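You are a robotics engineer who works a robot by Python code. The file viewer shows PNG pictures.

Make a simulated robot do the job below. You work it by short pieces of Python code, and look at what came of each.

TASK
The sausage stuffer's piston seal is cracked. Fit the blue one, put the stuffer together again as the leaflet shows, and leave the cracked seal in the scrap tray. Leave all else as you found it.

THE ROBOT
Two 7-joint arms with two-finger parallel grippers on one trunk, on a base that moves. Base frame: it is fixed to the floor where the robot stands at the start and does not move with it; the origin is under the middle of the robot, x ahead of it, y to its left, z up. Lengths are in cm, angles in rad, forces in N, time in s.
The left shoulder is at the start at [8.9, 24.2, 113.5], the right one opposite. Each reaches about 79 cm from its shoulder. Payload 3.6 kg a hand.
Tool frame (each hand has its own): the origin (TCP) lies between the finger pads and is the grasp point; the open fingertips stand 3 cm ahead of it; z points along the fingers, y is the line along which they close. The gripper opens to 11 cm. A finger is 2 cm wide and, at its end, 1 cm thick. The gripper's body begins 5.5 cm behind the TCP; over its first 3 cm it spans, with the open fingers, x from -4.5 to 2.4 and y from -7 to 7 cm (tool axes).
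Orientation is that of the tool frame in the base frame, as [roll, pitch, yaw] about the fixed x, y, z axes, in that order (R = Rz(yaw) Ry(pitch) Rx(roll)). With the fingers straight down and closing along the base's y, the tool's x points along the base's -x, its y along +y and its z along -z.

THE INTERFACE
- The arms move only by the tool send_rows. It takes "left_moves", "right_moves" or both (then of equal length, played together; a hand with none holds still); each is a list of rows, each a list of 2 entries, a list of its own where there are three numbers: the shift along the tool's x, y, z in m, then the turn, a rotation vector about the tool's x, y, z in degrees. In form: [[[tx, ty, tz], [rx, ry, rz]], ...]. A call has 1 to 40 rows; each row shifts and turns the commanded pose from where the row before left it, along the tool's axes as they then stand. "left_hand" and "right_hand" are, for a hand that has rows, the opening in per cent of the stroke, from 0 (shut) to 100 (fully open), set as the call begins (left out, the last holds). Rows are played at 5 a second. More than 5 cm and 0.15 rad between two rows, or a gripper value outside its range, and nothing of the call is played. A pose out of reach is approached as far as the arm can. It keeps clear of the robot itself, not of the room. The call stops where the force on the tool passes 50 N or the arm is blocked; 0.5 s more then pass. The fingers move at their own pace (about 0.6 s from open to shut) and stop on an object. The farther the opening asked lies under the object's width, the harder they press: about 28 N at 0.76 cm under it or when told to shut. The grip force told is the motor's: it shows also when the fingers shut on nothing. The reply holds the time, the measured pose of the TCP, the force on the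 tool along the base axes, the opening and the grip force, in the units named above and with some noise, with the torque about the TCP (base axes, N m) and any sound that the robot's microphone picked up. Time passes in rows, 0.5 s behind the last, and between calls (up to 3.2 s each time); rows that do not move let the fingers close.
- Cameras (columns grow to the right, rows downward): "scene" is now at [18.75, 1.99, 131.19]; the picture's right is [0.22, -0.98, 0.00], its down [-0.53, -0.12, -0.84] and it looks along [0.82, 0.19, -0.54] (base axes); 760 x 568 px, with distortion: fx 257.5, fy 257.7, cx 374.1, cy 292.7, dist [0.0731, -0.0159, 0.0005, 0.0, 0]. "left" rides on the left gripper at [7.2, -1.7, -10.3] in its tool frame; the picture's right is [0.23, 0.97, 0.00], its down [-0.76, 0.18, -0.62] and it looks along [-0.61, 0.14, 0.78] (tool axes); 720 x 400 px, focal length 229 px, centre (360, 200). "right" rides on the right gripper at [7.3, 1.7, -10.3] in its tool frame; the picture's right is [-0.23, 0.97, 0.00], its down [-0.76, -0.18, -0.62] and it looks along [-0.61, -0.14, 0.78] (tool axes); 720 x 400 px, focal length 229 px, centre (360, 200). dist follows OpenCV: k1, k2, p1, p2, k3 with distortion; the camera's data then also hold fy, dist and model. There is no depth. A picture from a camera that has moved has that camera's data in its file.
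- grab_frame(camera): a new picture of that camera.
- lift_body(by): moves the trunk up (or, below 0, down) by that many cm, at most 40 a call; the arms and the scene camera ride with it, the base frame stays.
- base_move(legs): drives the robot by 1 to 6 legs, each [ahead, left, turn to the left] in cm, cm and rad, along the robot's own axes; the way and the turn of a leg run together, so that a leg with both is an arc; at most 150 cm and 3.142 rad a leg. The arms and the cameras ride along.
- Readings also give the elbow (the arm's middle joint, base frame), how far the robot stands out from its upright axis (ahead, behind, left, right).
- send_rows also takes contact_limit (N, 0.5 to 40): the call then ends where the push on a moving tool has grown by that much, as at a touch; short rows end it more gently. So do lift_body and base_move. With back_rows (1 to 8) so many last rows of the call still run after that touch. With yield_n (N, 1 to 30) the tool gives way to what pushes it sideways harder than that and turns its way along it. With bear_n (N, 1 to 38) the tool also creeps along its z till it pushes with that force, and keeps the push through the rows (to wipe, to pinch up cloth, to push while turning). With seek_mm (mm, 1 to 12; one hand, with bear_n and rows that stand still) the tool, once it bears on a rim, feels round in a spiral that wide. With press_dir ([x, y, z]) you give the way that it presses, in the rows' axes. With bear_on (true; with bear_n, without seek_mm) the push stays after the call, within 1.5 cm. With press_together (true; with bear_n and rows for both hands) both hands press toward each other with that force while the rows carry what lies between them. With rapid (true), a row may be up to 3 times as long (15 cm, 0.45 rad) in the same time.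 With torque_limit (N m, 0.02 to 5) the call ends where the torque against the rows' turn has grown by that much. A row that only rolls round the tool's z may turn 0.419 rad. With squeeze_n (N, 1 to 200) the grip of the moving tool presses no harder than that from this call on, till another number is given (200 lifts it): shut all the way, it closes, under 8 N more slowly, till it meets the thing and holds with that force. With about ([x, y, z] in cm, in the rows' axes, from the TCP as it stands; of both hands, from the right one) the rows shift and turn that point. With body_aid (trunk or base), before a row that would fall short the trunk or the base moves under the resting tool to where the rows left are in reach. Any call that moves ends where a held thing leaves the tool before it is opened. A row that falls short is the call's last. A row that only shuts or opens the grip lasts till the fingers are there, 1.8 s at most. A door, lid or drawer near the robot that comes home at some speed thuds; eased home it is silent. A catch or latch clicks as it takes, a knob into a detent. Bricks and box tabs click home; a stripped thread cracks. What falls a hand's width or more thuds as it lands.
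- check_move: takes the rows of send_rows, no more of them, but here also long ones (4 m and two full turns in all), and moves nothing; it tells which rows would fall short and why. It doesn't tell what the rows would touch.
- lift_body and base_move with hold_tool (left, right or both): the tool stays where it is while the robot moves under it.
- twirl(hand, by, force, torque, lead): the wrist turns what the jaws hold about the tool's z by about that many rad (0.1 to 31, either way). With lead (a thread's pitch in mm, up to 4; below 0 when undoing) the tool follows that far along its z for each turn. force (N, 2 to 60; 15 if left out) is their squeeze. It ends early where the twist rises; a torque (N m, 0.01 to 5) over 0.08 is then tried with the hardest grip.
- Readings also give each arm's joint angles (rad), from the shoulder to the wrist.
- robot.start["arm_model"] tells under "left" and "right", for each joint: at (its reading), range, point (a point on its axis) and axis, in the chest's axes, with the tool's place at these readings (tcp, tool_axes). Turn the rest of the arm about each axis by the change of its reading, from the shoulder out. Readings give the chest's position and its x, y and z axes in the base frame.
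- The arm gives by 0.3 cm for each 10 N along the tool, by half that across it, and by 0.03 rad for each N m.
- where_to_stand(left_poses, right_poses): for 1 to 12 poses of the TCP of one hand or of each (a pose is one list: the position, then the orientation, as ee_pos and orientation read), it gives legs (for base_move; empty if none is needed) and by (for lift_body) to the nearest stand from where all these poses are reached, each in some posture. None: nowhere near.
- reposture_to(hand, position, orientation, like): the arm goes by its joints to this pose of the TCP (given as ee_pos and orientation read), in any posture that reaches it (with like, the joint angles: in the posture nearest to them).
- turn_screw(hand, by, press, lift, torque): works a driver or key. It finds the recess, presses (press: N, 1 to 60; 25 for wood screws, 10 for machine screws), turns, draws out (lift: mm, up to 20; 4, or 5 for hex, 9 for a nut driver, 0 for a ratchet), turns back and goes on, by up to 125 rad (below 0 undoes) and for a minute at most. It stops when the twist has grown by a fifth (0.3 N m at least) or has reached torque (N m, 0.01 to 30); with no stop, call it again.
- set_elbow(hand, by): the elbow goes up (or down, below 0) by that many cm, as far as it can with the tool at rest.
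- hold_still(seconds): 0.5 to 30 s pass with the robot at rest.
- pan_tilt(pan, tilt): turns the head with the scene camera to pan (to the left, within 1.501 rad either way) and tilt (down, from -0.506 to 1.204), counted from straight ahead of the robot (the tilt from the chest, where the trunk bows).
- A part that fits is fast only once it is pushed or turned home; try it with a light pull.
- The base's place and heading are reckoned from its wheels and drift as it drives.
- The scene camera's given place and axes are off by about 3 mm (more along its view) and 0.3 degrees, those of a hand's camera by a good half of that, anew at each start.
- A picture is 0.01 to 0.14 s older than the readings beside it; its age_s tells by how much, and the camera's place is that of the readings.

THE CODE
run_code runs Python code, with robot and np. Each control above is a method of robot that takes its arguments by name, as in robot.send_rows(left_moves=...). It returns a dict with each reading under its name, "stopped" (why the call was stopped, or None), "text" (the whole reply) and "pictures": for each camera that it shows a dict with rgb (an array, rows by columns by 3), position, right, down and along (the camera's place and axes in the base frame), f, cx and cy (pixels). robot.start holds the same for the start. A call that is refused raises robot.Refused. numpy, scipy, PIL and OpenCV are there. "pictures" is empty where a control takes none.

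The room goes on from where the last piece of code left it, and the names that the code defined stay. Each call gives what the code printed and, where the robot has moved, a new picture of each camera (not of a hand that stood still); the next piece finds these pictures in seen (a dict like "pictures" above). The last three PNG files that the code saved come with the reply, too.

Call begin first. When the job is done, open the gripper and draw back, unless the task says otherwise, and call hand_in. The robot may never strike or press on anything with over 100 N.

Request:
begin()

```text
The code runs in /workdir/runs/start0.
t: 0.0
left_ee_pos: [36.95, 29.93, 113.55]
left_orientation: [-3.141, 0.003, -3.138]
left_contact_force: [0.1, 0.4, -0.5]
left_wrist_torque: [0.03, -0.03, -0.02]
left_gripper_width: 11.02
left_finger_force: 0.2
left_joint angles: [0.122, 2.306, 0.419, 2.129, 2.861, -1.696, 1.203]
left_elbow: [13.33, 46.54, 135.09]
right_ee_pos: [40.09, -9.44, 109.66]
right_orientation: [-3.14, -0.002, -3.14]
right_contact_force: [-0.4, 0.4, 0.3]
right_wrist_torque: [0.03, -0.03, 0.03]
right_gripper_width: 11.0
right_finger_force: 0.1
right_joint angles: [2.269, 0.541, -1.628, 1.995, -1.717, 1.925, -2.321]
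right_elbow: [33.79, -38.1, 126.96]
trunk travel left (down, up): [-25.2, 51.1]
robot x, y, heading: [-0.37, -0.2, -0.003]
stands out: [46.0, 27.0, 54.4, 43.7]
chest position: [7.06, -0.07, 113.78]
chest axes: [[0.9809, 0.0, -0.1943], [0.0, 1.0, -0.0001], [0.1943, 0.0001, 0.9809]]
head pan, tilt: [0.223, 0.574]
at 0 s; pictures: scene, right, left
```

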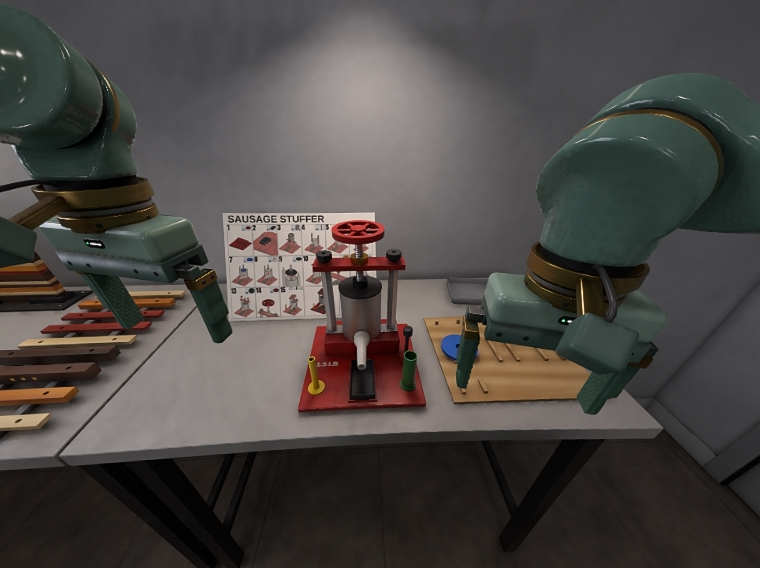

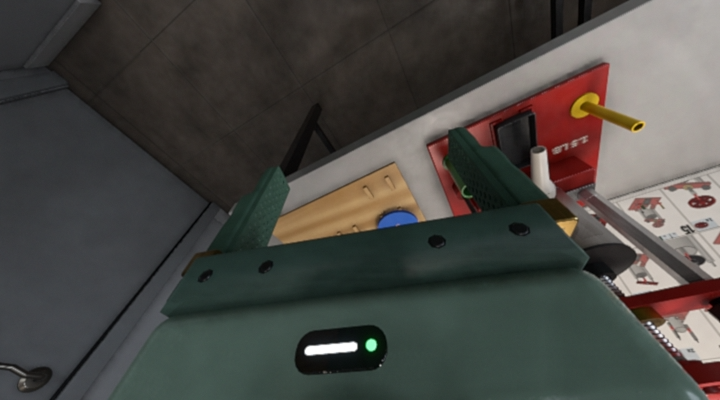

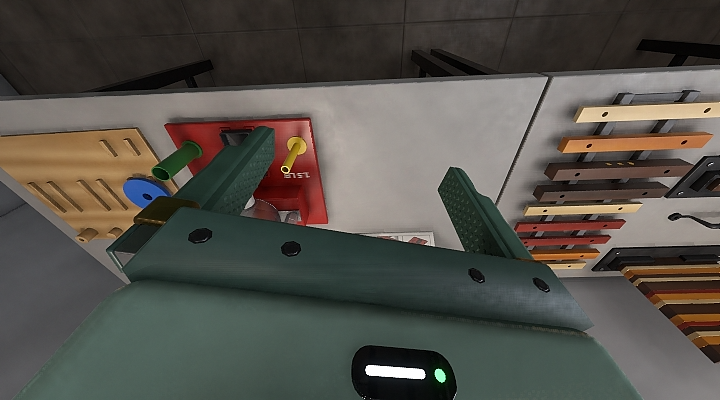

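```python
import json, os
from PIL import Image
print(robot.start.keys())
for k,v in robot.start.items():
    if k not in('pictures','text'): print(k, v)
for c,p in robot.start['pictures'].items():
    print(c,{k:v for k,v in p.items() if k!='rgb'})
print([m for m in dir(robot) if not m.startswith('_')])
print(os.getcwd(), os.listdir('.'))
im=Image.fromarray(robot.start['pictures']['scene']['rgb'])
im.crop((210,190,510,420)).resize((1200,920),Image.LANCZOS).save('a.png')
```

```text
dict_keys(['stopped', 'text', 't', 'left_ee_pos', 'left_orientation', 'left_contact_force', 'left_wrist_torque', 'left_gripper_width', 'left_finger_force', 'left_joint angles', 'left_elbow', 'right_ee_pos', 'right_orientation', 'right_contact_force', 'right_wrist_torque', 'right_gripper_width', 'right_finger_force', 'right_joint angles', 'right_elbow', 'trunk travel left (down, up)', 'robot x, y, heading', 'stands out', 'chest position', 'chest axes', 'head pan, tilt', 'pictures', 'arm_model'])
stopped None
t 0.0
left_ee_pos [36.95, 29.93, 113.55]
left_orientation [-3.141, 0.003, -3.138]
left_contact_force [0.1, 0.4, -0.5]
left_wrist_torque [0.03, -0.03, -0.02]
left_gripper_width 11.02
left_finger_force 0.2
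left_joint angles [0.122, 2.306, 0.419, 2.129, 2.861, -1.696, 1.203]
left_elbow [13.33, 46.54, 135.09]
right_ee_pos [40.09, -9.44, 109.66]
right_orientation [-3.14, -0.002, -3.14]
right_contact_force [-0.4, 0.4, 0.3]
right_wrist_torque [0.03, -0.03, 0.03]
right_gripper_width 11.0
right_finger_force 0.1
right_joint angles [2.269, 0.541, -1.628, 1.995, -1.717, 1.925, -2.321]
right_elbow [33.79, -38.1, 126.96]
trunk travel left (down, up) [-25.2, 51.1]
robot x, y, heading [-0.37, -0.2, -0.003]
stands out [46.0, 27.0, 54.4, 43.7]
chest position [7.06, -0.07, 113.78]
chest axes [[0.9809, 0.0, -0.1943], [0.0, 1.0, -0.0001], [0.1943, 0.0001, 0.9809]]
head pan, tilt [0.223, 0.574]
arm_model {'left': {'at': [0.1213, 2.30506, 0.41923, 2.12843, 2.8599, -1.69663, 1.20183], 'range': [[-1.15192, 2.96706], [-0.40143, 2.56563], [-2.56563, 2.56563], [0.03491, 2.51327], [-2.86234, 2.86234], [-2.86234, 2.86234], [-3.00197, 3.00197]], 'point': [[1.94, 17.36, 0.02], [1.94, 24.16, 0.02], [1.18, 31.11, 6.25], [1.93, 46.53, 21.97], [10.27, 42.19, 24.22], [25.57, 29.96, 24.15], [26.65, 29.97, 18.76]], 'axis': [[0.0, -1.0, -0.0001], [0.9926, 0.0, 0.1215], [0.0814, -0.7423, -0.6651], [0.4864, 0.612, -0.6235], [-0.7812, 0.6243, 0.0033], [-0.8895, -0.3137, 0.3322], [-0.196, -0.0004, 0.9806]], 'slides': [False, False, False, False, False, False, False], 'tcp': [29.3, 29.97, 5.52], 'tool_axes': [[-0.9806, -0.0015, -0.196], [-0.0015, 1.0, 0.0001], [0.196, 0.0004, -0.9806]]}, 'right': {'at': [2.2691, 0.5414, -1.62874, 1.99474, -1.71758, 1.92527, -2.32181], 'range': [[-1.15192, 2.96706], [-0.40143, 2.56563], [-2.56563, 2.56563], [0.03491, 2.51327], [-2.86234, 2.86234], [-2.86234, 2.86234], [-3.00197, 3.00197]], 'point': [[1.94, -17.38, 0.02], [1.94, -24.18, 0.02], [8.08, -29.0, 5.18], [23.67, -37.77, 18.05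], [27.06, -28.97, 20.18], [29.47, -9.55, 20.85], [30.54, -9.55, 15.46]], 'axis': [[0.0, -1.0, -0.0001], [0.6433, 0.0001, -0.7657], [0.6561, -0.5154, 0.5512], [-0.6193, 0.0495, 0.7836], [0.123, 0.9918, 0.0346], [-0.5242, 0.5907, -0.6134], [0.1938, 0.0, -0.981]], 'slides': [False, False, False, False, False, False, False], 'tcp': [33.15, -9.55, 2.21], 'tool_axes': [[-0.981, -0.0002, -0.1938], [-0.0002, 1.0, 0.0], [0.1938, 0.0, -0.981]]}}
scene {'position': array([ 18.75,   1.99, 131.19]), 'right': array([ 0.2217, -0.9751,  0.    ]), 'down': array([-0.53  , -0.1205, -0.8394]), 'along': array([ 0.8185,  0.1861, -0.5436]), 'f': 257.5, 'cx': 374.1, 'cy': 292.7, 'fy': 257.7, 'dist': array([ 0.0731, -0.0159,  0.0005,  0.    ,  0.    ]), 'model': 'radial', 'age_s': 0.028}
right {'position': array([ 32.68,  -7.8 , 120.1 ]), 'right': array([ 0.2258,  0.9742, -0.001 ]), 'down': array([ 0.7624, -0.176 ,  0.6228]), 'along': array([ 0.6065, -0.1414, -0.7824]), 'f': 228.6, 'cx': 360.0, 'cy': 200.0, 'age_s': 0.034}
left {'position': array([ 29.59,  28.32, 123.84]), 'right': array([-2.286e-01,  9.735e-01, -5.000e-04]), 'down': array([0.7612, 0.1791, 0.6233]), 'along': array([ 0.6069,  0.1421, -0.782 ]), 'f': 228.6, 'cx': 360.0, 'cy': 200.0, 'age_s': 0.031}
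['Refused', 'start']
/workdir/runs/start0 ['now.json', '.link', '.new', '.mark', '.shown', 'printed.txt', 'pics']
at 0 s; pictures: a.png
```

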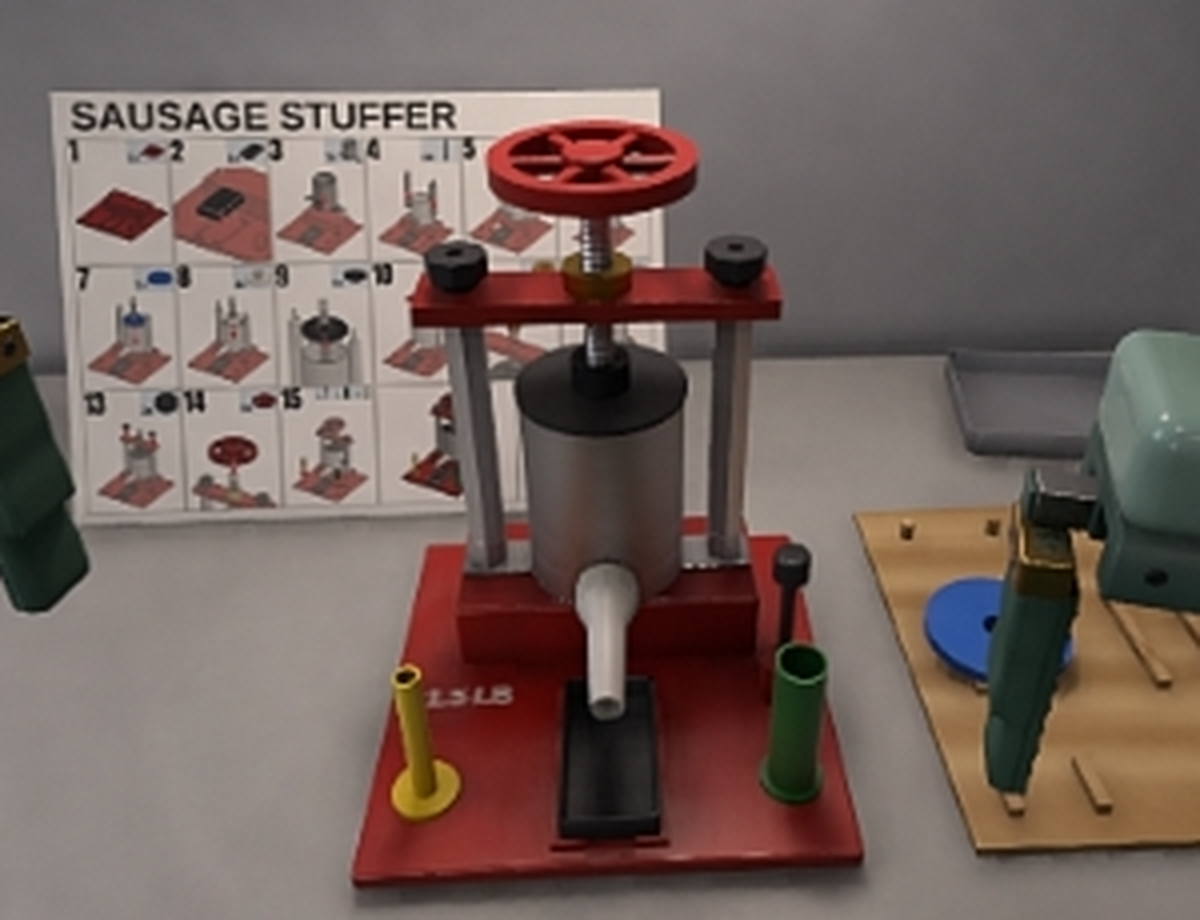

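```python
import numpy as np, cv2, time
from scipy.spatial.transform import Rotation as Rot
from PIL import Image, ImageDraw
np.set_printoptions(precision=3,suppress=True,linewidth=160)
def ray(p,u,v):
    if 'dist' in p and p['dist'] is not None:
        K=np.array([[p['f'],0,p['cx']],[0,p.get('fy',p['f']),p['cy']],[0,0,1.]])
        x,y=cv2.undistortPointsIter(np.array([[[u,v]]],float),K,np.array(p['dist'],float),None,None,(3,50,1e-9))[0,0]
    else:
        x,y=(u-p['cx'])/p['f'],(v-p['cy'])/p['f']
    d=np.array(p['along'])+x*np.array(p['right'])+y*np.array(p['down'])
    return np.array(p['position'],float), d/np.linalg.norm(d)
def proj(p,X):
    X=np.atleast_2d(np.array(X,float))-np.array(p['position'])
    c=np.stack([X@np.array(p['right']),X@np.array(p['down']),X@np.array(p['along'])],1)
    x,y=c[:,0]/c[:,2],c[:,1]/c[:,2]
    if 'dist' in p and p['dist'] is not None:
        k1,k2,p1,p2,k3=p['dist']; r2=x*x+y*y; s=1+k1*r2+k2*r2*r2+k3*r2**3
        x,y=x*s+2*p1*x*y+p2*(r2+2*x*x), y*s+p1*(r2+2*y*y)+2*p2*x*y
    return np.stack([p['cx']+p['f']*x,p['cy']+p.get('fy',p['f'])*y],1).squeeze()
def tri(*obs):
    A=np.zeros((3,3));b=np.zeros(3);rs=[]
    for p,u,v in obs:
        o,d=ray(p,u,v);M=np.eye(3)-np.outer(d,d);A+=M;b+=M@o;rs.append((o,M))
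    X=np.linalg.solve(A,b)
    return X,[round(float(np.linalg.norm(M@(X-o))),2) for o,M in rs]
def onz(p,u,v,z):
    o,d=ray(p,u,v); return o+d*(z-o[2])/d[2]
def crop(p,box,s=4,name='a.png',grid=0,gain=1.0):
    rgb=p['rgb']
    if gain!=1.0: rgb=np.clip(255*(rgb/255.)**(1/gain),0,255).astype(np.uint8)
    im=Image.fromarray(rgb).crop(box); im=im.resize((int(im.width*s),int(im.height*s)),Image.BICUBIC)
    if grid:
        d=ImageDraw.Draw(im)
        for x in range((box[0]//grid+1)*grid,box[2],grid):
            X=(x+.5-box[0])*s; d.line([(X,0),(X,8)],fill=(0,255,255)); d.text((X+2,8),str(x),fill=(0,255,255))
            for y in range((box[1]//grid+1)*grid,box[3],grid):
                Y=(y+.5-box[1])*s; d.point([(X,Y),(X+1,Y),(X,Y+1),(X-1,Y),(X,Y-1)],fill=(0,255,255))
        for y in range((box[1]//grid+1)*grid,box[3],grid):
            Y=(y+.5-box[1])*s; d.line([(0,Y),(8,Y)],fill=(0,255,255)); d.text((10,Y-5),str(y),fill=(0,255,255))
    if name: im.save(name)
    return im
P0=robot.start['pictures']
S,L,R=P0['scene'],P0['left'],P0['right']
print('yellow top',tri((S,311.5,359.5),(R,638.5,126),(L,286,169)))
print('base FL',tri((S,298.5,409),(R,608,63),(L,310,118)))
print('base FR',tri((S,425.5,404),(R,427,145),(L,164,124)))
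print('green top',tri((S,410,355.5),(L,159,172)))
print('board FL',tri((S,454,402),(R,395,163),(L,137,128)))
print('blue',tri((S,458,346),(L,145,195)))
```

```text
yellow top (array([49.613, 21.384, 93.866]), [0.22, 0.14, 0.11])
base FL (array([44.635, 22.974, 85.124]), [0.33, 0.08, 0.28])
base FR (array([50.924, -0.87 , 85.511]), [0.11, 0.09, 0.03])
green top (array([54.151,  3.065, 94.435]), [0.05, 0.05])
board FL (array([53.368, -6.366, 84.66 ]), [0.05, 0.07, 0.11])
blue (array([66.584, -7.374, 87.36 ]), [0.04, 0.04])
at 0 s; pictures: none, as the robot has not moved
```

```python
ST=dict(robot.start)
def upd(r):
    global ST
    for k,v in r.items():
        if k not in('pictures',): ST[k]=v
    return r
def pose(h):
    return np.array(ST[h+'_ee_pos'],float), Rot.from_euler('xyz',ST[h+'_orientation']).as_matrix()
def brief(r,h=None):
    hs=[h] if h else ['left','right']
    s=f"t={r.get('t')} stopped={r.get('stopped')}"
    for h in hs:
        s+=f"\n {h}: p={r[h+'_ee_pos']} o={r[h+'_orientation']} F={r[h+'_contact_force']} T={r[h+'_wrist_torque']} w={r[h+'_gripper_width']} g={r[h+'_finger_force']} q={r[h+'_joint angles']}"
    known=set(robot.start.keys())
    for k in r:
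        if k not in known: s+=f"\n {k}: {r[k]}"
    print(s)
def mkrows(p0,R0,p1,R1,step=3.0,astep=0.11,nmin=1):
    p0=np.array(p0,float);p1=np.array(p1,float)
    rv=Rot.from_matrix(R0.T@R1).as_rotvec()
    n=int(max(nmin,np.ceil(np.linalg.norm(p1-p0)/step),np.ceil(np.linalg.norm(rv)/astep)))
    rows=[];Rc=R0.copy()
    for i in range(n):
        d=Rc.T@((p1-p0)/n)/100
        rows.append([[float(x) for x in d],[float(x) for x in np.degrees(rv/n)]])
        Rc=Rc@Rot.from_rotvec(rv/n).as_matrix()
    return rows
ZR=[[0,0,0],[0,0,0]]
def grab(c):
    r=robot.grab_frame(camera=c)
    return r['pictures'][c]
r=upd(robot.pan_tilt(pan=0.1,tilt=1.1)); print(r['text'])
A=r['pictures']['scene'] if 'scene' in r['pictures'] else grab('scene')
crop(A,(0,0,760,568),1.5,'a.png',gain=1.6)
r=upd(robot.pan_tilt(pan=0.0,tilt=0.574))
```

```text
t: 1.4
left_ee_pos: [36.95, 29.93, 113.55]
left_orientation: [-3.141, 0.003, -3.138]
left_contact_force: [0.3, -0.6, 0.3]
left_wrist_torque: [-0.03, -0.02, 0.04]
left_gripper_width: 11.02
left_finger_force: 0.1
left_joint angles: [0.122, 2.306, 0.419, 2.129, 2.861, -1.696, 1.203]
left_elbow: [13.33, 46.54, 135.09]
right_ee_pos: [40.09, -9.44, 109.66]
right_orientation: [-3.14, -0.002, -3.14]
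right_contact_force: [-0.1, -0.8, 0.2]
right_wrist_torque: [0.01, 0.03, -0.01]
right_gripper_width: 11.0
right_finger_force: 0.1
right_joint angles: [2.269, 0.541, -1.628, 1.995, -1.717, 1.925, -2.321]
right_elbow: [33.79, -38.1, 126.96]
trunk travel left (down, up): [-25.2, 51.1]
robot x, y, heading: [-0.37, -0.2, -0.003]
stands out: [46.0, 27.0, 54.4, 43.7]
chest position: [7.06, -0.07, 113.78]
chest axes: [[0.9809, 0.0, -0.1943], [0.0, 1.0, -0.0001], [0.1943, 0.0001, 0.9809]]
head pan, tilt: [0.098, 1.101]
at 3 s; pictures: scene, a.png
```

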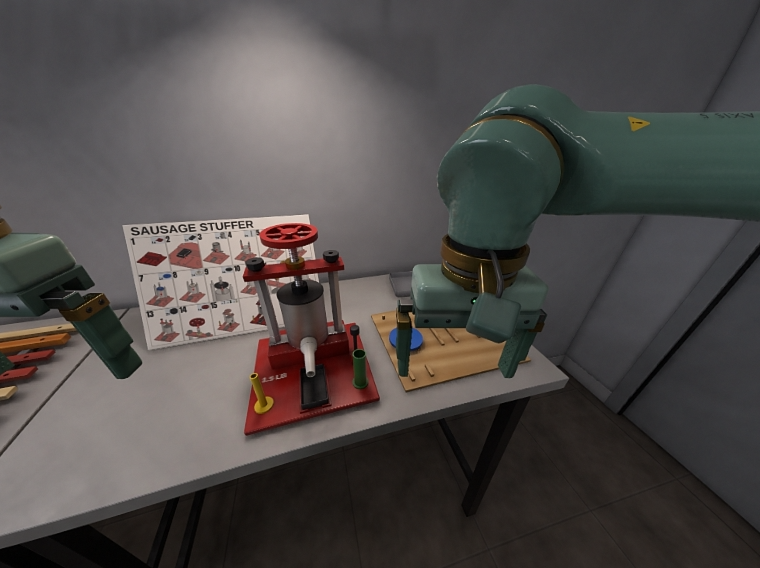

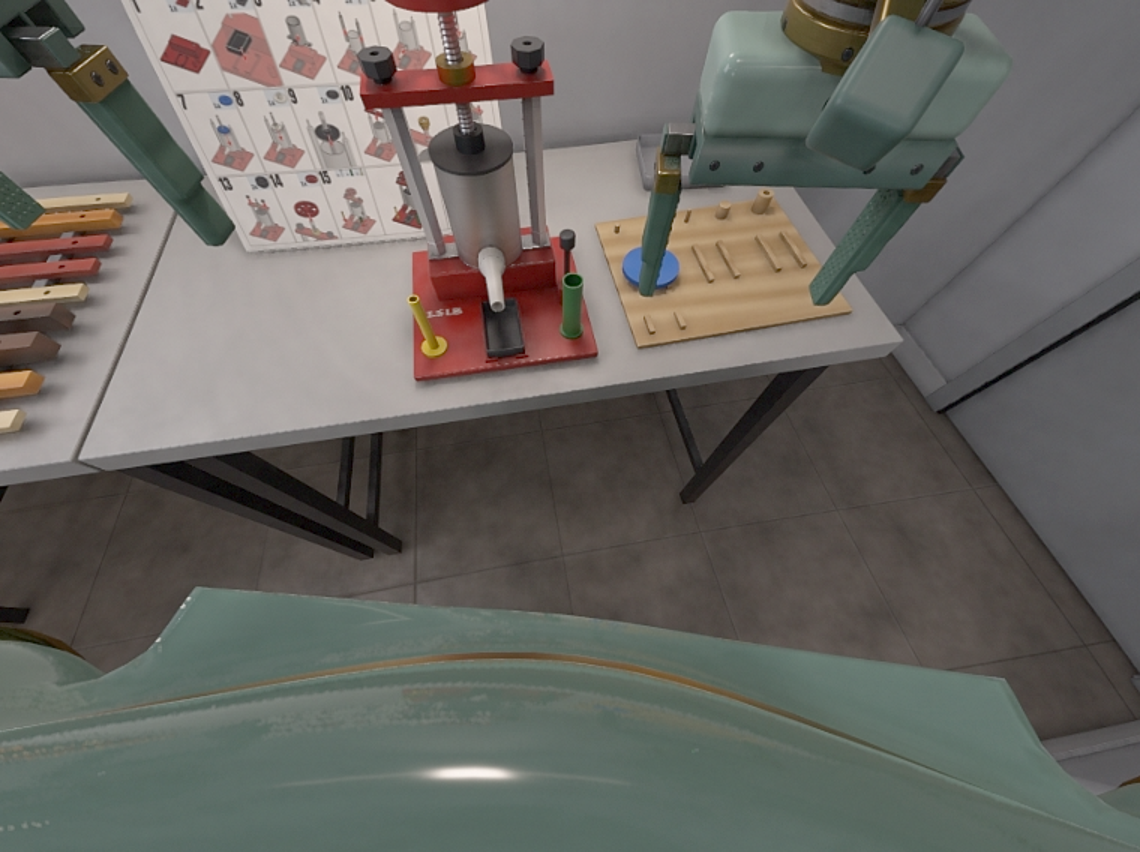

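```python
zt=84.3
for n,(u,v) in dict(tabFL=(62,457),tabFR=(662,430),tabBL=(197,281),tabB2=(450,278),leafBL=(229,321),leafB2=(320,318),boardFL=(454,402),boardBL=(423,318),trayFL=(452,303),baseBL=(317,326),baseBR=(407,324),baseFL=(298.5,411),baseFR=(425.5,406)).items():
    print(n,onz(S,u,v,zt))
crop(P0['right'],(520,150,720,400),4,'a.png',grid=20)
print(tri((S,358,228),(seen['scene'],289,233)))
```

```text
tabFL [30.283 56.648 84.3  ]
tabFR [ 57.126 -41.57   84.3  ]
tabBL [83.    80.033 84.3  ]
tabB2 [105.112  -6.772  84.3  ]
leafBL [66.056 54.6   84.3  ]
leafB2 [72.732 30.347 84.3  ]
boardFL [53.692 -6.467 84.3  ]
boardBL [79.346  1.223 84.3  ]
trayFL [88.985 -7.091 84.3  ]
baseBL [69.232 29.756 84.3  ]
baseBR [75.613  5.42  84.3  ]
baseFL [45.025 22.988 84.3  ]
baseFR [51.475 -0.988 84.3  ]
(array([ 64.295,  15.434, 114.819]), [0.14, 0.14])
at 3 s; pictures: a.png
```

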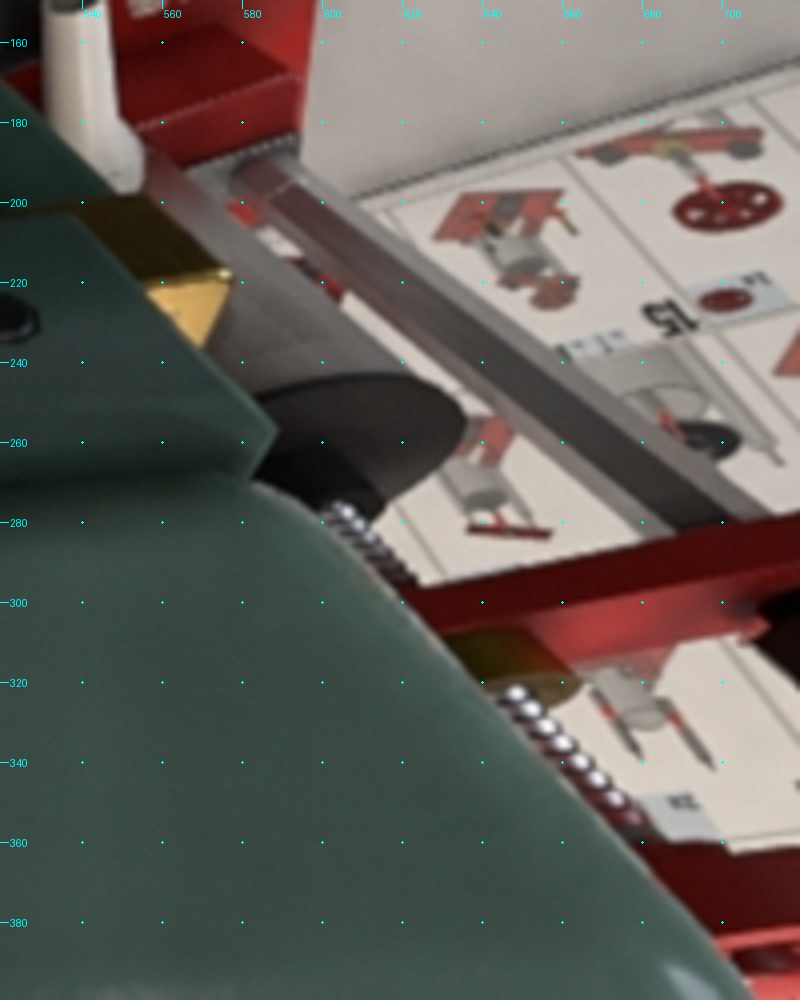

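```python
r=upd(robot.lift_body(by=15)); brief(r); print(r['chest position'],r['chest axes'],r['stands out'])
r=upd(robot.base_move(legs=[[0,0,0.27],[10,-3,0]],contact_limit=10)); print(r['text'])
r=upd(robot.pan_tilt(pan=0.0,tilt=0.75))
```

```text
t=5.1 stopped=None
 left: p=[36.9, 30.0, 128.56] o=[3.14, 0.003, -3.138] F=[0.1, -0.2, 0.6] T=[0.01, 0.01, -0.04] w=11.02 g=0.0 q=[-0.117, 2.424, 0.398, 1.986, 2.857, -1.597, 1.054]
 right: p=[40.08, -9.52, 124.46] o=[3.14, -0.005, 3.14] F=[0.6, -0.5, 0.4] T=[-0.03, 0.01, 0.0] w=11.0 g=0.1 q=[2.157, 0.499, -1.716, 1.834, -1.716, 1.901, -2.454]
[2.7, 0.08, 128.82] [[0.9974, 0.0, -0.0727], [0.0, 1.0, 0.0], [0.0727, 0.0, 0.9974]] [46.0, 27.0, 51.6, 42.8]
t: 10.5
left_ee_pos: [38.25, 38.46, 128.57]
left_orientation: [3.139, 0.004, -2.874]
left_contact_force: [-0.3, -0.5, -0.8]
left_wrist_torque: [0.02, -0.02, 0.04]
left_gripper_width: 11.02
left_finger_force: 0.1
left_joint angles: [-0.117, 2.424, 0.398, 1.984, 2.857, -1.599, 1.054]
left_elbow: [10.3, 45.16, 152.11]
right_ee_pos: [51.54, 0.97, 124.6]
right_orientation: [3.141, -0.005, -2.876]
right_contact_force: [0.8, -1.2, 0.0]
right_wrist_torque: [-0.01, -0.05, -0.03]
right_gripper_width: 11.0
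right_finger_force: 0.1
right_joint angles: [2.157, 0.501, -1.716, 1.834, -1.717, 1.901, -2.454]
right_elbow: [48.78, -27.7, 142.47]
trunk travel left (down, up): [-40.2, 36.1]
robot x, y, heading: [10.44, -0.21, 0.269]
stands out: [46.0, 31.5, 51.6, 42.8]
chest position: [13.1, 0.36, 128.87]
chest axes: [[0.9626, 0.2612, -0.0722], [-0.2618, 0.9651, 0.0002], [0.0697, 0.0188, 0.9974]]
head pan, tilt: [0.0, 0.574]
at 12 s; pictures: scene, right, left
```

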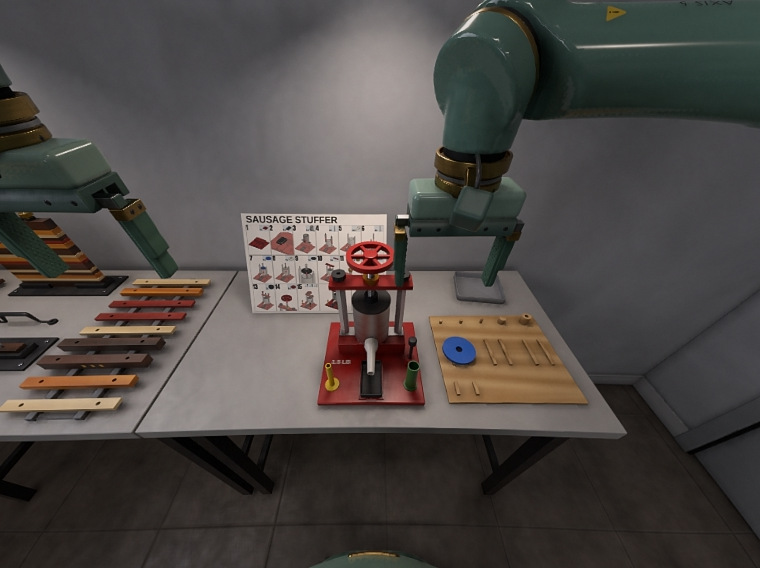

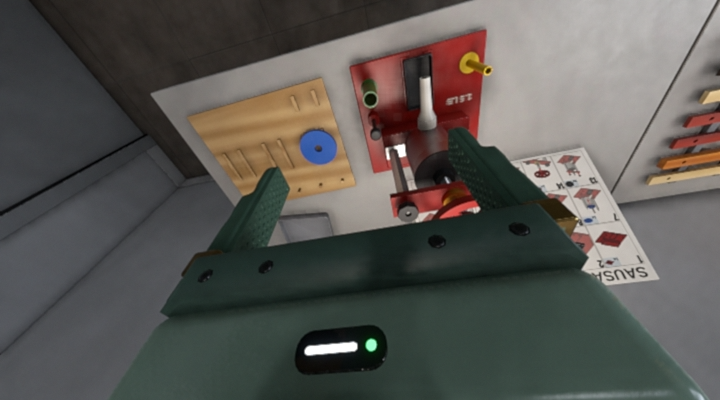

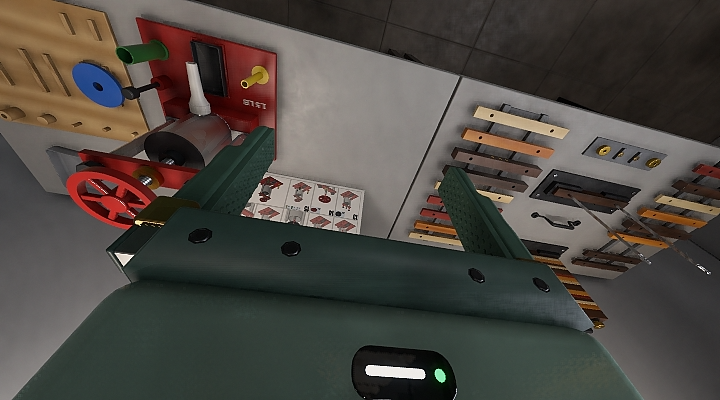

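```python
AW=0.267
RW=Rot.from_euler('z',AW).as_matrix()   # W -> base
def pw(p):
    q=dict(p)
    for k in('position','right','down','along'): q[k]=RW.T@np.array(p[k],float)
    return q
def wpose(h):
    p,R=pose(h); return RW.T@p, RW.T@R
def wF(h): return RW.T@np.array(ST[h+'_contact_force'])
def wT(h): return RW.T@np.array(ST[h+'_wrist_torque'])
RD=np.diag([-1.,1,-1])
def ori(yaw=0,tilt=0,roll=0):
    # fingers down; tilt: fingers swing toward the heading 'yaw'; roll about tool z; degrees
    return Rot.from_euler('z',yaw,degrees=True).as_matrix()@Rot.from_euler('y',-tilt,degrees=True).as_matrix()@RD@Rot.from_euler('z',roll,degrees=True).as_matrix()
def show(h,r=None):
    p,R=wpose(h)
    print(f"[{h}] t={ST['t']} stop={ST.get('stopped')} p={p} z={R[:,2]} y={R[:,1]} F={wF(h)} T={wT(h)} w={ST[h+'_gripper_width']} g={ST[h+'_finger_force']} q={ST[h+'_joint angles']}")
    if r is not None:
        for k in r:
            if k not in robot.start: print('   ',k,':',r[k])
def send(h,rows,grip=None,**kw):
    a={h+'_moves':rows}
    if grip is not None: a[h+'_hand']=grip
    r=upd(robot.send_rows(**a,**kw)); return r
def goto(h,p=None,R=None,grip=None,step=3.0,astep=0.11,quiet=False,check=True,pad=0,**kw):
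    p0,R0=wpose(h)
    if p is None:p=p0
    if R is None:R=R0
    rows=mkrows(p0,R0,p,R,step,astep)+[ZR]*pad
    for i in range(0,len(rows),40):
        r=send(h,rows[i:i+40],grip,**kw)
        if r['stopped']: break
    if not quiet or r['stopped']:
        show(h,r)
        p1,R1=wpose(h); e=np.linalg.norm(p1-np.array(p)); ea=np.degrees(Rot.from_matrix(R1.T@R).magnitude())
        if e>0.25 or ea>0.8: print('   err',p1-np.array(p),round(ea,2))
    return r
def chk(h,*poses):
    p0,R0=wpose(h);rows=[]
    for p,R in poses:
        rows+=mkrows(p0,R0,p,R,10,0.4); p0,R0=np.array(p,float),R
    r=robot.check_move(**{h+'_moves':rows}); print(len(rows),r['text'])
def G(c): return pw(grab(c))
def ob(R): return [float(x) for x in Rot.from_matrix(RW@R).as_euler('xyz')]
def pb(p): return [float(x) for x in RW@np.array(p,float)]
S1=pw(seen['scene']);L1=pw(seen['left']);R1=pw(seen['right'])
show('left');show('right')
print('leaf TL',tri((S1,241,213),(R1,659,279),(pw(S),222,212)))
print('leaf BL',tri((S1,252,313),(R1,584,148),(L1,364,191)))
print('leaf TR',tri((S1,387,214),(pw(S),375,212)))
chk('left',([60,22,106],ori(0,60)))
```

```text
[left] t=11.7 stop=None p=[ 47.011  27.045 128.57 ] z=[ 0.004  0.003 -1.   ] y=[-0.001  1.     0.003] F=[-0.5    0.448  0.1  ] T=[-0.025 -0.014  0.04 ] w=11.02 g=0.1 q=[-0.117, 2.424, 0.398, 1.984, 2.857, -1.599, 1.054]
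[right] t=11.7 stop=None p=[ 49.936 -12.633 124.61 ] z=[-0.003  0.001 -1.   ] y=[0.001 1.    0.001] F=[-0.298 -0.333 -0.8  ] T=[-0.027 -0.024  0.02 ] w=11.0 g=0.1 q=[2.157, 0.501, -1.716, 1.834, -1.717, 1.901, -2.454]
leaf TL (array([ 92.609,  34.845, 110.531]), [0.26, 0.12, 0.24])
leaf BL (array([78.387, 35.441, 84.475]), [0.34, 0.21, 0.19])
leaf TR (array([ 92.842,  -6.675, 110.383]), [0.17, 0.17])
3 every row is in reach
at 12 s; pictures: scene
```

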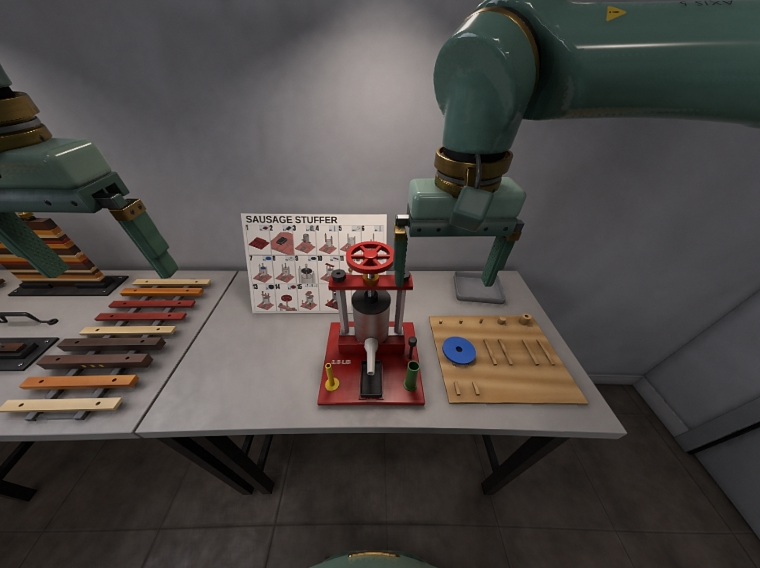

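```python
LO=np.array([92.65,35.1,110.5]); LX=np.array([0,-1.,0]); LY=np.array([78.35,35.1,84.45])-LO; LH=np.linalg.norm(LY); LY/=LH
def rect(p,x0=0,x1=42,y0=0,y1=30,s=30,name='a.png',gain=1):
    xs,ys=np.meshgrid(np.arange(x0,x1,1/s),np.arange(y0,y1,1/s))
    X=LO+xs.reshape(-1,1)*LX+ys.reshape(-1,1)*LY
    uv=proj(p,X).astype(np.float32)
    im=cv2.remap(p['rgb'],uv[:,0].reshape(xs.shape),uv[:,1].reshape(xs.shape),cv2.INTER_CUBIC)
    if gain!=1: im=np.clip(255*(im/255.)**(1/gain),0,255).astype(np.uint8)
    if name: Image.fromarray(im).save(name)
    return im
chk('left',([60,24,115],ori(0,41)),([75,24,106],ori(0,41)))
goto('left',[60,24,115],ori(0,41))
goto('left',[75,24,106],ori(0,41))
La=G('left'); rect(La)
```

```text
4 left hand would fall short: row 4 (row 4: joint 1, 2 at its end (1 is at the shoulder); short by 0.4 cm and 0.0 rad; another posture of the arm reaches the last pose; with body_aid the robot looks for a place from which the rows are in reach)
[left] t=13.5 stop=None p=[ 60.016  23.726 115.08 ] z=[ 0.655 -0.003 -0.756] y=[ 0.002  1.    -0.001] F=[ 0.798 -0.115 -0.4  ] T=[0.022 0.004 0.   ] w=11.02 g=0.2 q=[-0.656, 2.307, 0.555, 2.18, 1.248, -0.923, 1.778]
    left joints allow a turn about the tool's z of : [4.887, -1.222]
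   err [ 0.016 -0.274  0.08 ] 0.18
[left] t=15.1 stop=None p=[ 74.576  23.891 106.17 ] z=[ 0.659  0.001 -0.752] y=[-0.004  1.    -0.001] F=[-0.491 -0.28   0.5  ] T=[-0.008 -0.029 -0.02 ] w=11.02 g=0.0 q=[-1.131, 2.567, 0.693, 1.496, 1.264, -0.62, 1.503]
    left hand out of reach, approached as far as the arm can : row 6 (row 6: joint 1, 2 at its end (1 is at the shoulder); short by 0.4 cm and 0.0 rad)
    left joints allow a turn about the tool's z of : [4.363, -1.396]
   err [-0.424 -0.109  0.17 ] 0.29
at 15 s; pictures: scene, left, a.png
```

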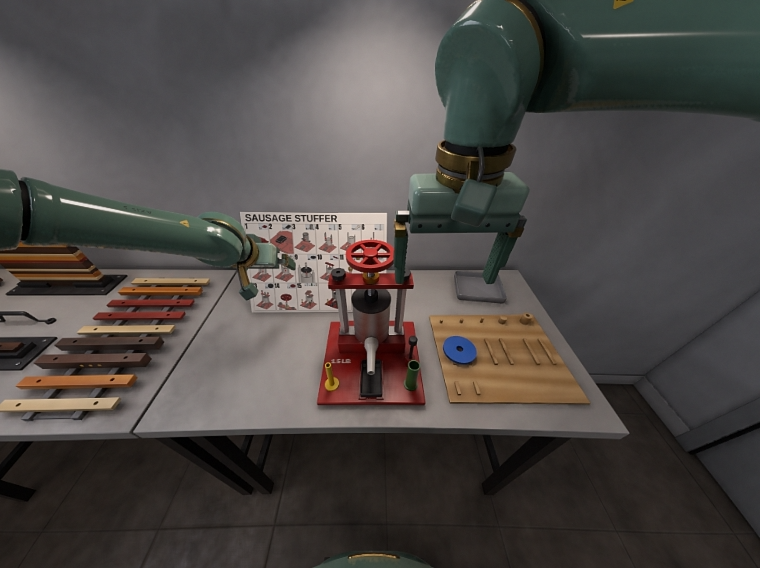

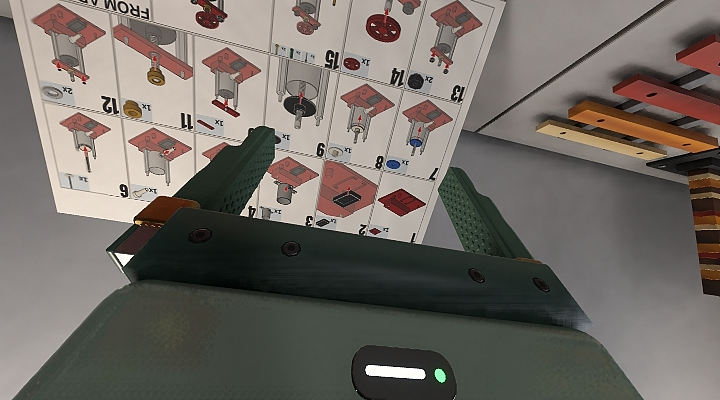

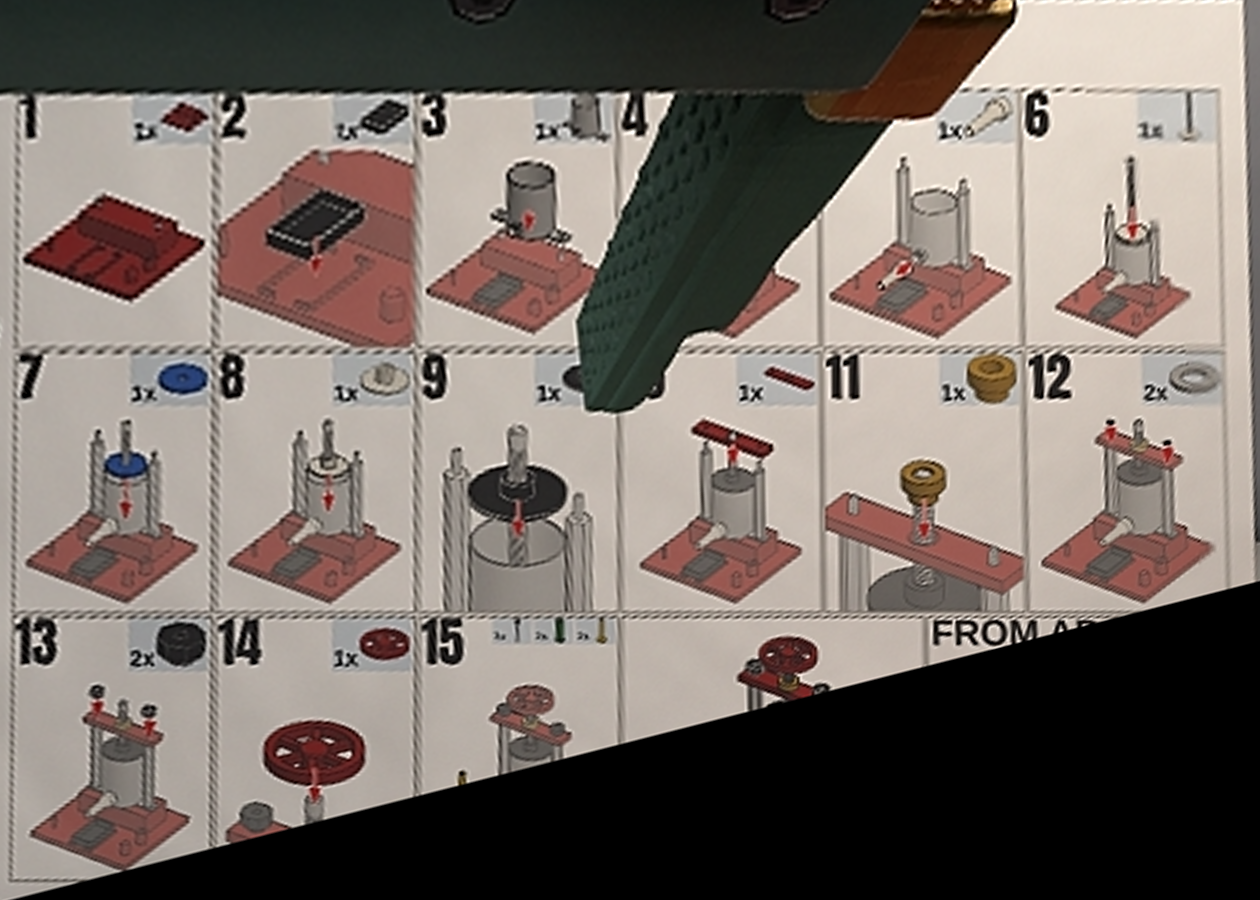

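```python
AM=robot.start['arm_model']
def chest():
    return RW.T@np.array(ST['chest position']), RW.T@np.array(ST['chest axes']).T
def fk(h,q,full=False,ch=None):
    m=AM[h];T=np.eye(4);pts=[];axs=[]
    for i in range(7):
        a=np.array(m['axis'][i]);a=a/np.linalg.norm(a);p=np.array(m['point'][i])
        pts.append(T[:3,:3]@p+T[:3,3]);axs.append(T[:3,:3]@a)
        Rr=Rot.from_rotvec(a*(q[i]-m['at'][i])).as_matrix();M=np.eye(4);M[:3,:3]=Rr;M[:3,3]=p-Rr@p;T=T@M
    c,Rc=ch if ch is not None else chest()
    p=c+Rc@(T[:3,:3]@np.array(m['tcp'])+T[:3,3]);R=Rc@T[:3,:3]@np.array(m['tool_axes']).T
    if full: return p,R,np.array([c+Rc@x for x in pts]),np.array([Rc@x for x in axs])
    return p,R
for h in('left','right'):
    p,R,pts,axs=fk(h,ST[h+'_joint angles'],True); print(p,wpose(h)[0],np.abs(R-wpose(h)[1]).max()); print(pts)
goto('left',[72,23,103],ori(-25,36))
Lb=G('left'); rect(Lb,14,42,8,30,45,'a.png')
```

```text
[ 74.494  23.953 106.169] [ 74.576  23.891 106.17 ] 0.0011406159366015556
[[ 14.683  14.366 128.242]
 [ 14.696  21.166 128.241]
 [ 22.049  26.241 131.048]
 [ 40.932  36.518 135.872]
 [ 49.124  33.642 131.619]
 [ 61.958  23.941 120.446]
 [ 65.587  23.95  116.317]]
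[ 49.913 -12.58  124.612] [ 49.979 -12.665 124.7  ] 0.0024624781116477307
[[ 14.613 -20.374 128.249]
 [ 14.599 -27.174 128.25 ]
 [ 21.705 -31.662 132.362]
 [ 39.694 -39.621 142.293]
 [ 44.679 -31.444 143.621]
 [ 49.964 -12.59  143.612]
 [ 49.955 -12.587 138.117]]
[left] t=17.3 stop=None p=[ 71.796  23.241 102.98 ] z=[ 0.529 -0.249 -0.812] y=[ 0.421  0.907 -0.004] F=[0.369 0.21  0.6  ] T=[ 0.017 -0.015  0.01 ] w=11.02 g=0.1 q=[-1.176, 2.503, 0.66, 1.456, 1.861, -0.361, 0.401]
    left joints allow a turn about the tool's z of : [3.316, -2.793]
   err [-0.204  0.241 -0.02 ] 0.35
at 17 s; pictures: scene, left, a.png
```

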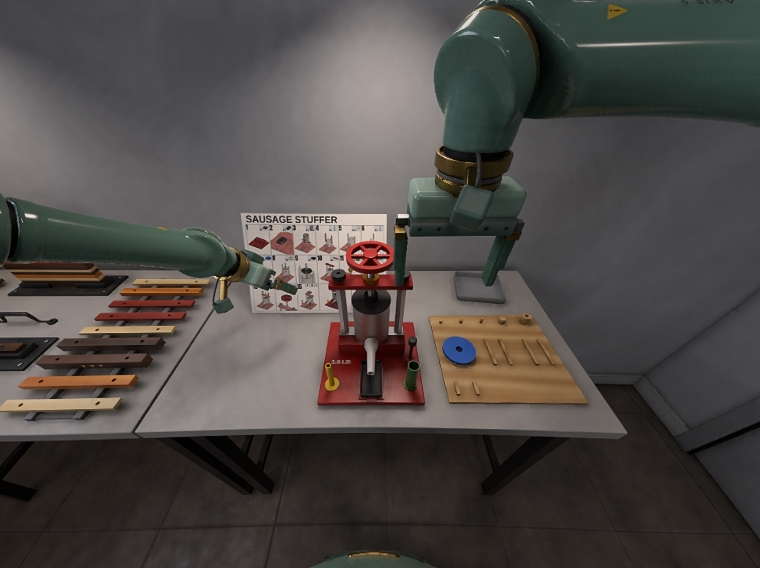

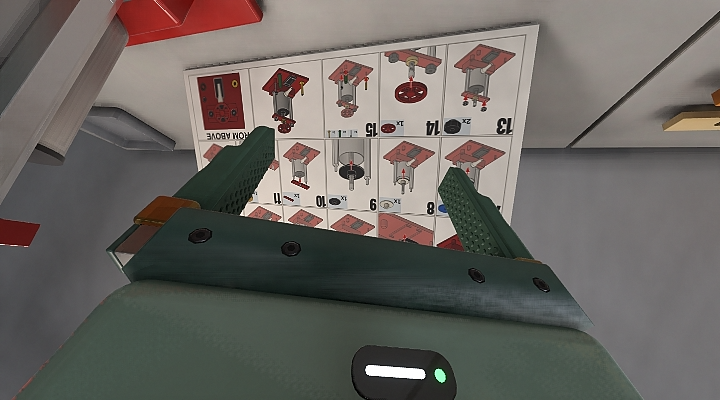

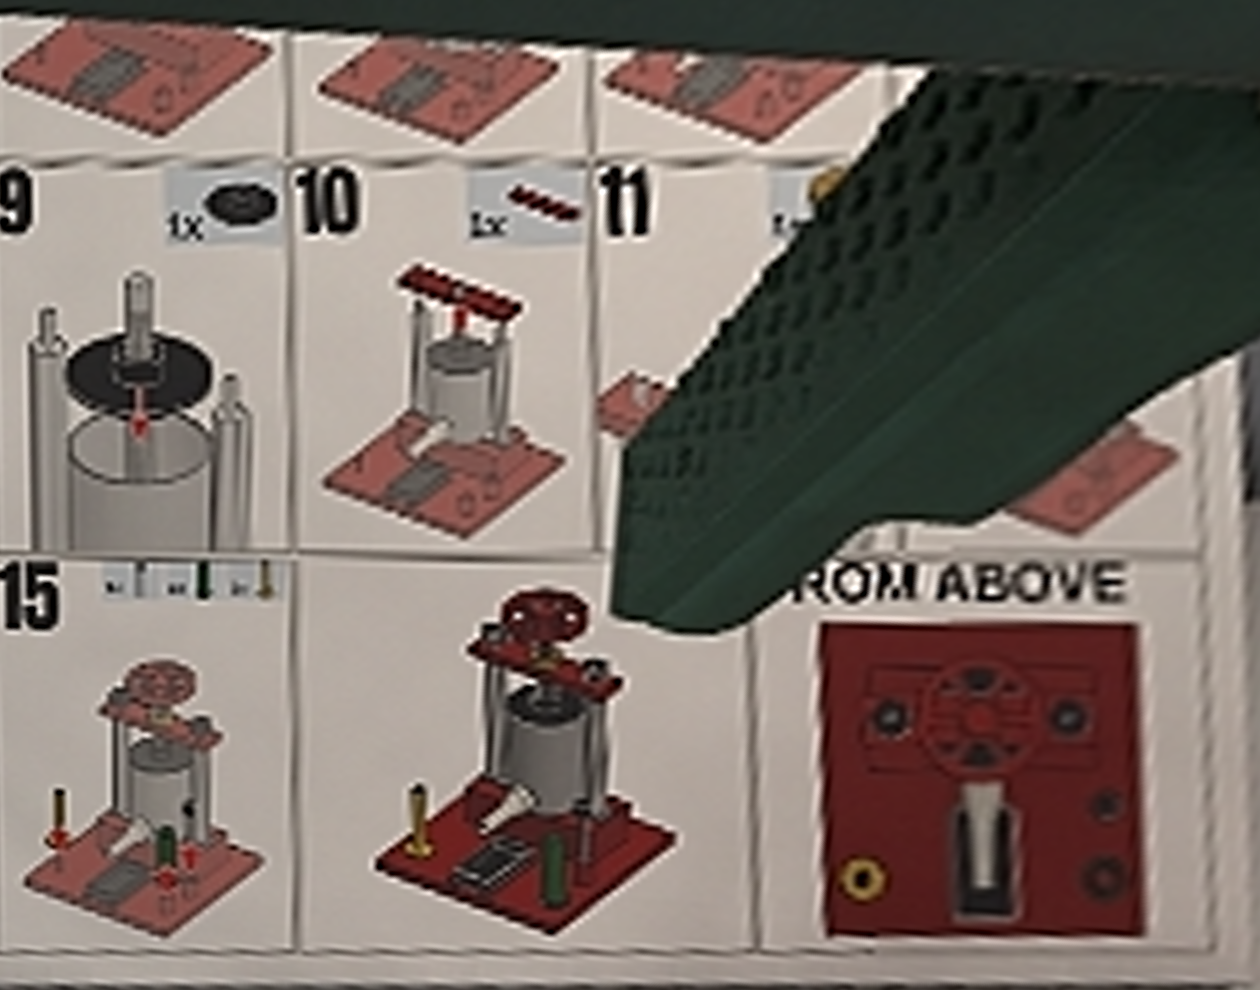

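```python
from scipy.optimize import least_squares
def ik(h,p,R,q0,wm=0.02,ch=None,qref=None):
    rg=np.array(AM[h]['range']);mid=rg.mean(1);half=(rg[:,1]-rg[:,0])/2
    def f(q,wm):
        pp,RR=fk(h,q,ch=ch)
        reg=((q-mid)/half)**3*10 if qref is None else (q-qref)*5
        return np.concatenate([pp-np.array(p),20*Rot.from_matrix(RR@R.T).as_rotvec(),wm*reg])
    s=least_squares(f,np.clip(q0,rg[:,0]+1e-3,rg[:,1]-1e-3),bounds=(rg[:,0],rg[:,1]),args=(wm,),max_nfev=100)
    return s.x,float(np.linalg.norm(s.fun[:6])),float(np.min(np.minimum(s.x-rg[:,0],rg[:,1]-s.x)))
def iks(h,p,R,n=20,seed=0):
    rg=np.array(AM[h]['range']);rs=np.random.RandomState(seed);out=[]
    for i in range(n):
        q,e,m=ik(h,p,R,rs.uniform(rg[:,0],rg[:,1]))
        if e<0.1 and not any(np.abs(q-o[0]).max()<0.3 for o in out): out.append((q,e,m))
    out.sort(key=lambda o:-o[2])
    for q,e,m in out: print(q,round(e,3),round(m,2),'elbow',fk(h,q,True)[2][3])
    return out
goto('left',[58,28,118],ori(0,25))
o=iks('left',[50,30,122],ori(0,0))
print()
o=iks('left',[75,22,106],ori(0,41))
print()
o=iks('right',[66,-2,116],ori(0,0))
```

```text
[left] t=19.1 stop=None p=[ 57.972  27.924 118.06 ] z=[ 0.427  0.002 -0.904] y=[0.006 1.    0.005] F=[ 0.666 -0.597  0.6  ] T=[-0.007  0.012 -0.02 ] w=11.02 g=0.0 q=[-0.442, 2.307, 0.442, 2.04, 1.955, -0.979, 1.182]
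    left joints allow a turn about the tool's z of : [4.363, -1.92]
[-0.471  2.142  0.698  1.949  2.588 -1.759  1.237] 0.002 0.27 elbow [ 26.205  46.398 142.851]
[ 2.136  1.151 -1.746  1.949  2.622 -2.181  1.574] 0.003 0.24 elbow [ 28.514  48.472 135.026]
[ 2.681 -0.397  2.458  1.949  0.358  1.28   1.904] 0.004 0.0 elbow [ 31.635  10.77  152.454]
[ 2.565  1.056 -2.293  1.95  -1.743  1.861 -3.002] 0.026 0.0 elbow [ 26.724  47.244 140.805]
[ 2.676 -0.401  2.452  1.948 -2.062 -1.286 -0.528] 0.005 0.0 elbow [ 31.714  10.65  152.346]

[ 1.13   0.639 -1.007  1.467  1.079 -1.406  1.125] 0.0 1.04 elbow [ 38.555  37.773 116.531]
[ 0.88   0.406 -0.499  1.467  0.897 -1.634  0.908] 0.004 0.81 elbow [ 37.546  32.194 109.847]
[ 1.74   0.678 -1.979  1.467 -2.382  0.927 -2.251] 0.001 0.48 elbow [ 40.686  38.625 129.555]
[ 0.8   -0.15   0.21   1.467  2.456  1.739  2.416] 0.001 0.25 elbow [ 37.325  17.082 106.959]

[ 1.7   -0.083 -1.384  0.788  2.233 -2.16   1.619] 0.003 0.32 elbow [ 45.373 -21.782 130.453]
[ 1.886 -0.09  -1.839  0.789 -1.793  1.868 -2.898] 0.007 0.1 elbow [ 44.715 -21.621 134.809]
[ 1.412 -0.287 -0.519  0.788  2.369  2.838  2.517] 0.002 0.02 elbow [ 43.902 -17.002 123.86 ]
at 19 s; pictures: scene, left
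```

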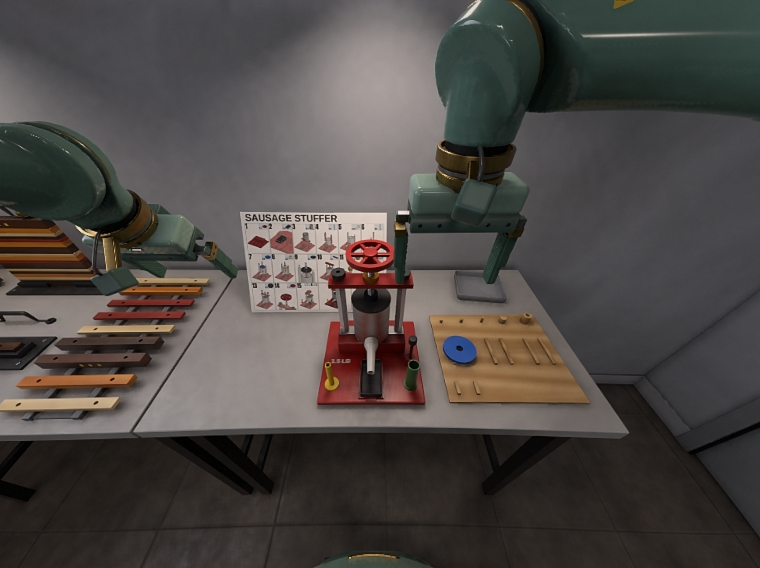

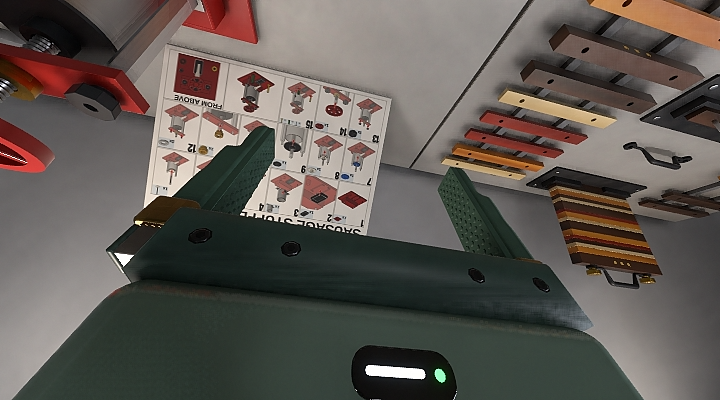

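```python
goto('left',[52,36,127],ori(0,25))
q,e,m=ik('left',[55,36,125],ori(0,40),np.array([1.5,1.0,-1.3,2.0,1.4,-1.3,1.2]));print(q,e,m)
try:
    r=upd(robot.reposture_to(hand='left',position=pb([55,36,125]),orientation=ob(ori(0,40)),like=[float(x) for x in q])); show('left',r)
except robot.Refused as ex: print(ex)
```

```text
[left] t=20.5 stop=None p=[ 52.025  36.051 126.98 ] z=[ 0.425 -0.002 -0.905] y=[-0.001  1.    -0.003] F=[0.465 0.184 0.7  ] T=[-0.026  0.018  0.06 ] w=11.02 g=0.0 q=[0.063, 2.044, 0.258, 2.039, 2.265, -1.398, 0.979]
    left joints allow a turn about the tool's z of : [4.189, -2.443]
[ 1.511  1.452 -1.021  2.151  1.842 -1.664  1.197] 0.0008212082845607238 0.36227129668709646
[left] t=23.3 stop=None p=[ 54.857  35.982 125.01 ] z=[ 0.642  0.001 -0.767] y=[-0.003  1.    -0.001] F=[-0.009 -0.412  0.2  ] T=[-0.018 -0.026  0.   ] w=11.02 g=0.1 q=[1.346, 1.447, -0.864, 2.155, 1.829, -1.674, 1.201]
at 23 s; pictures: scene, left
```

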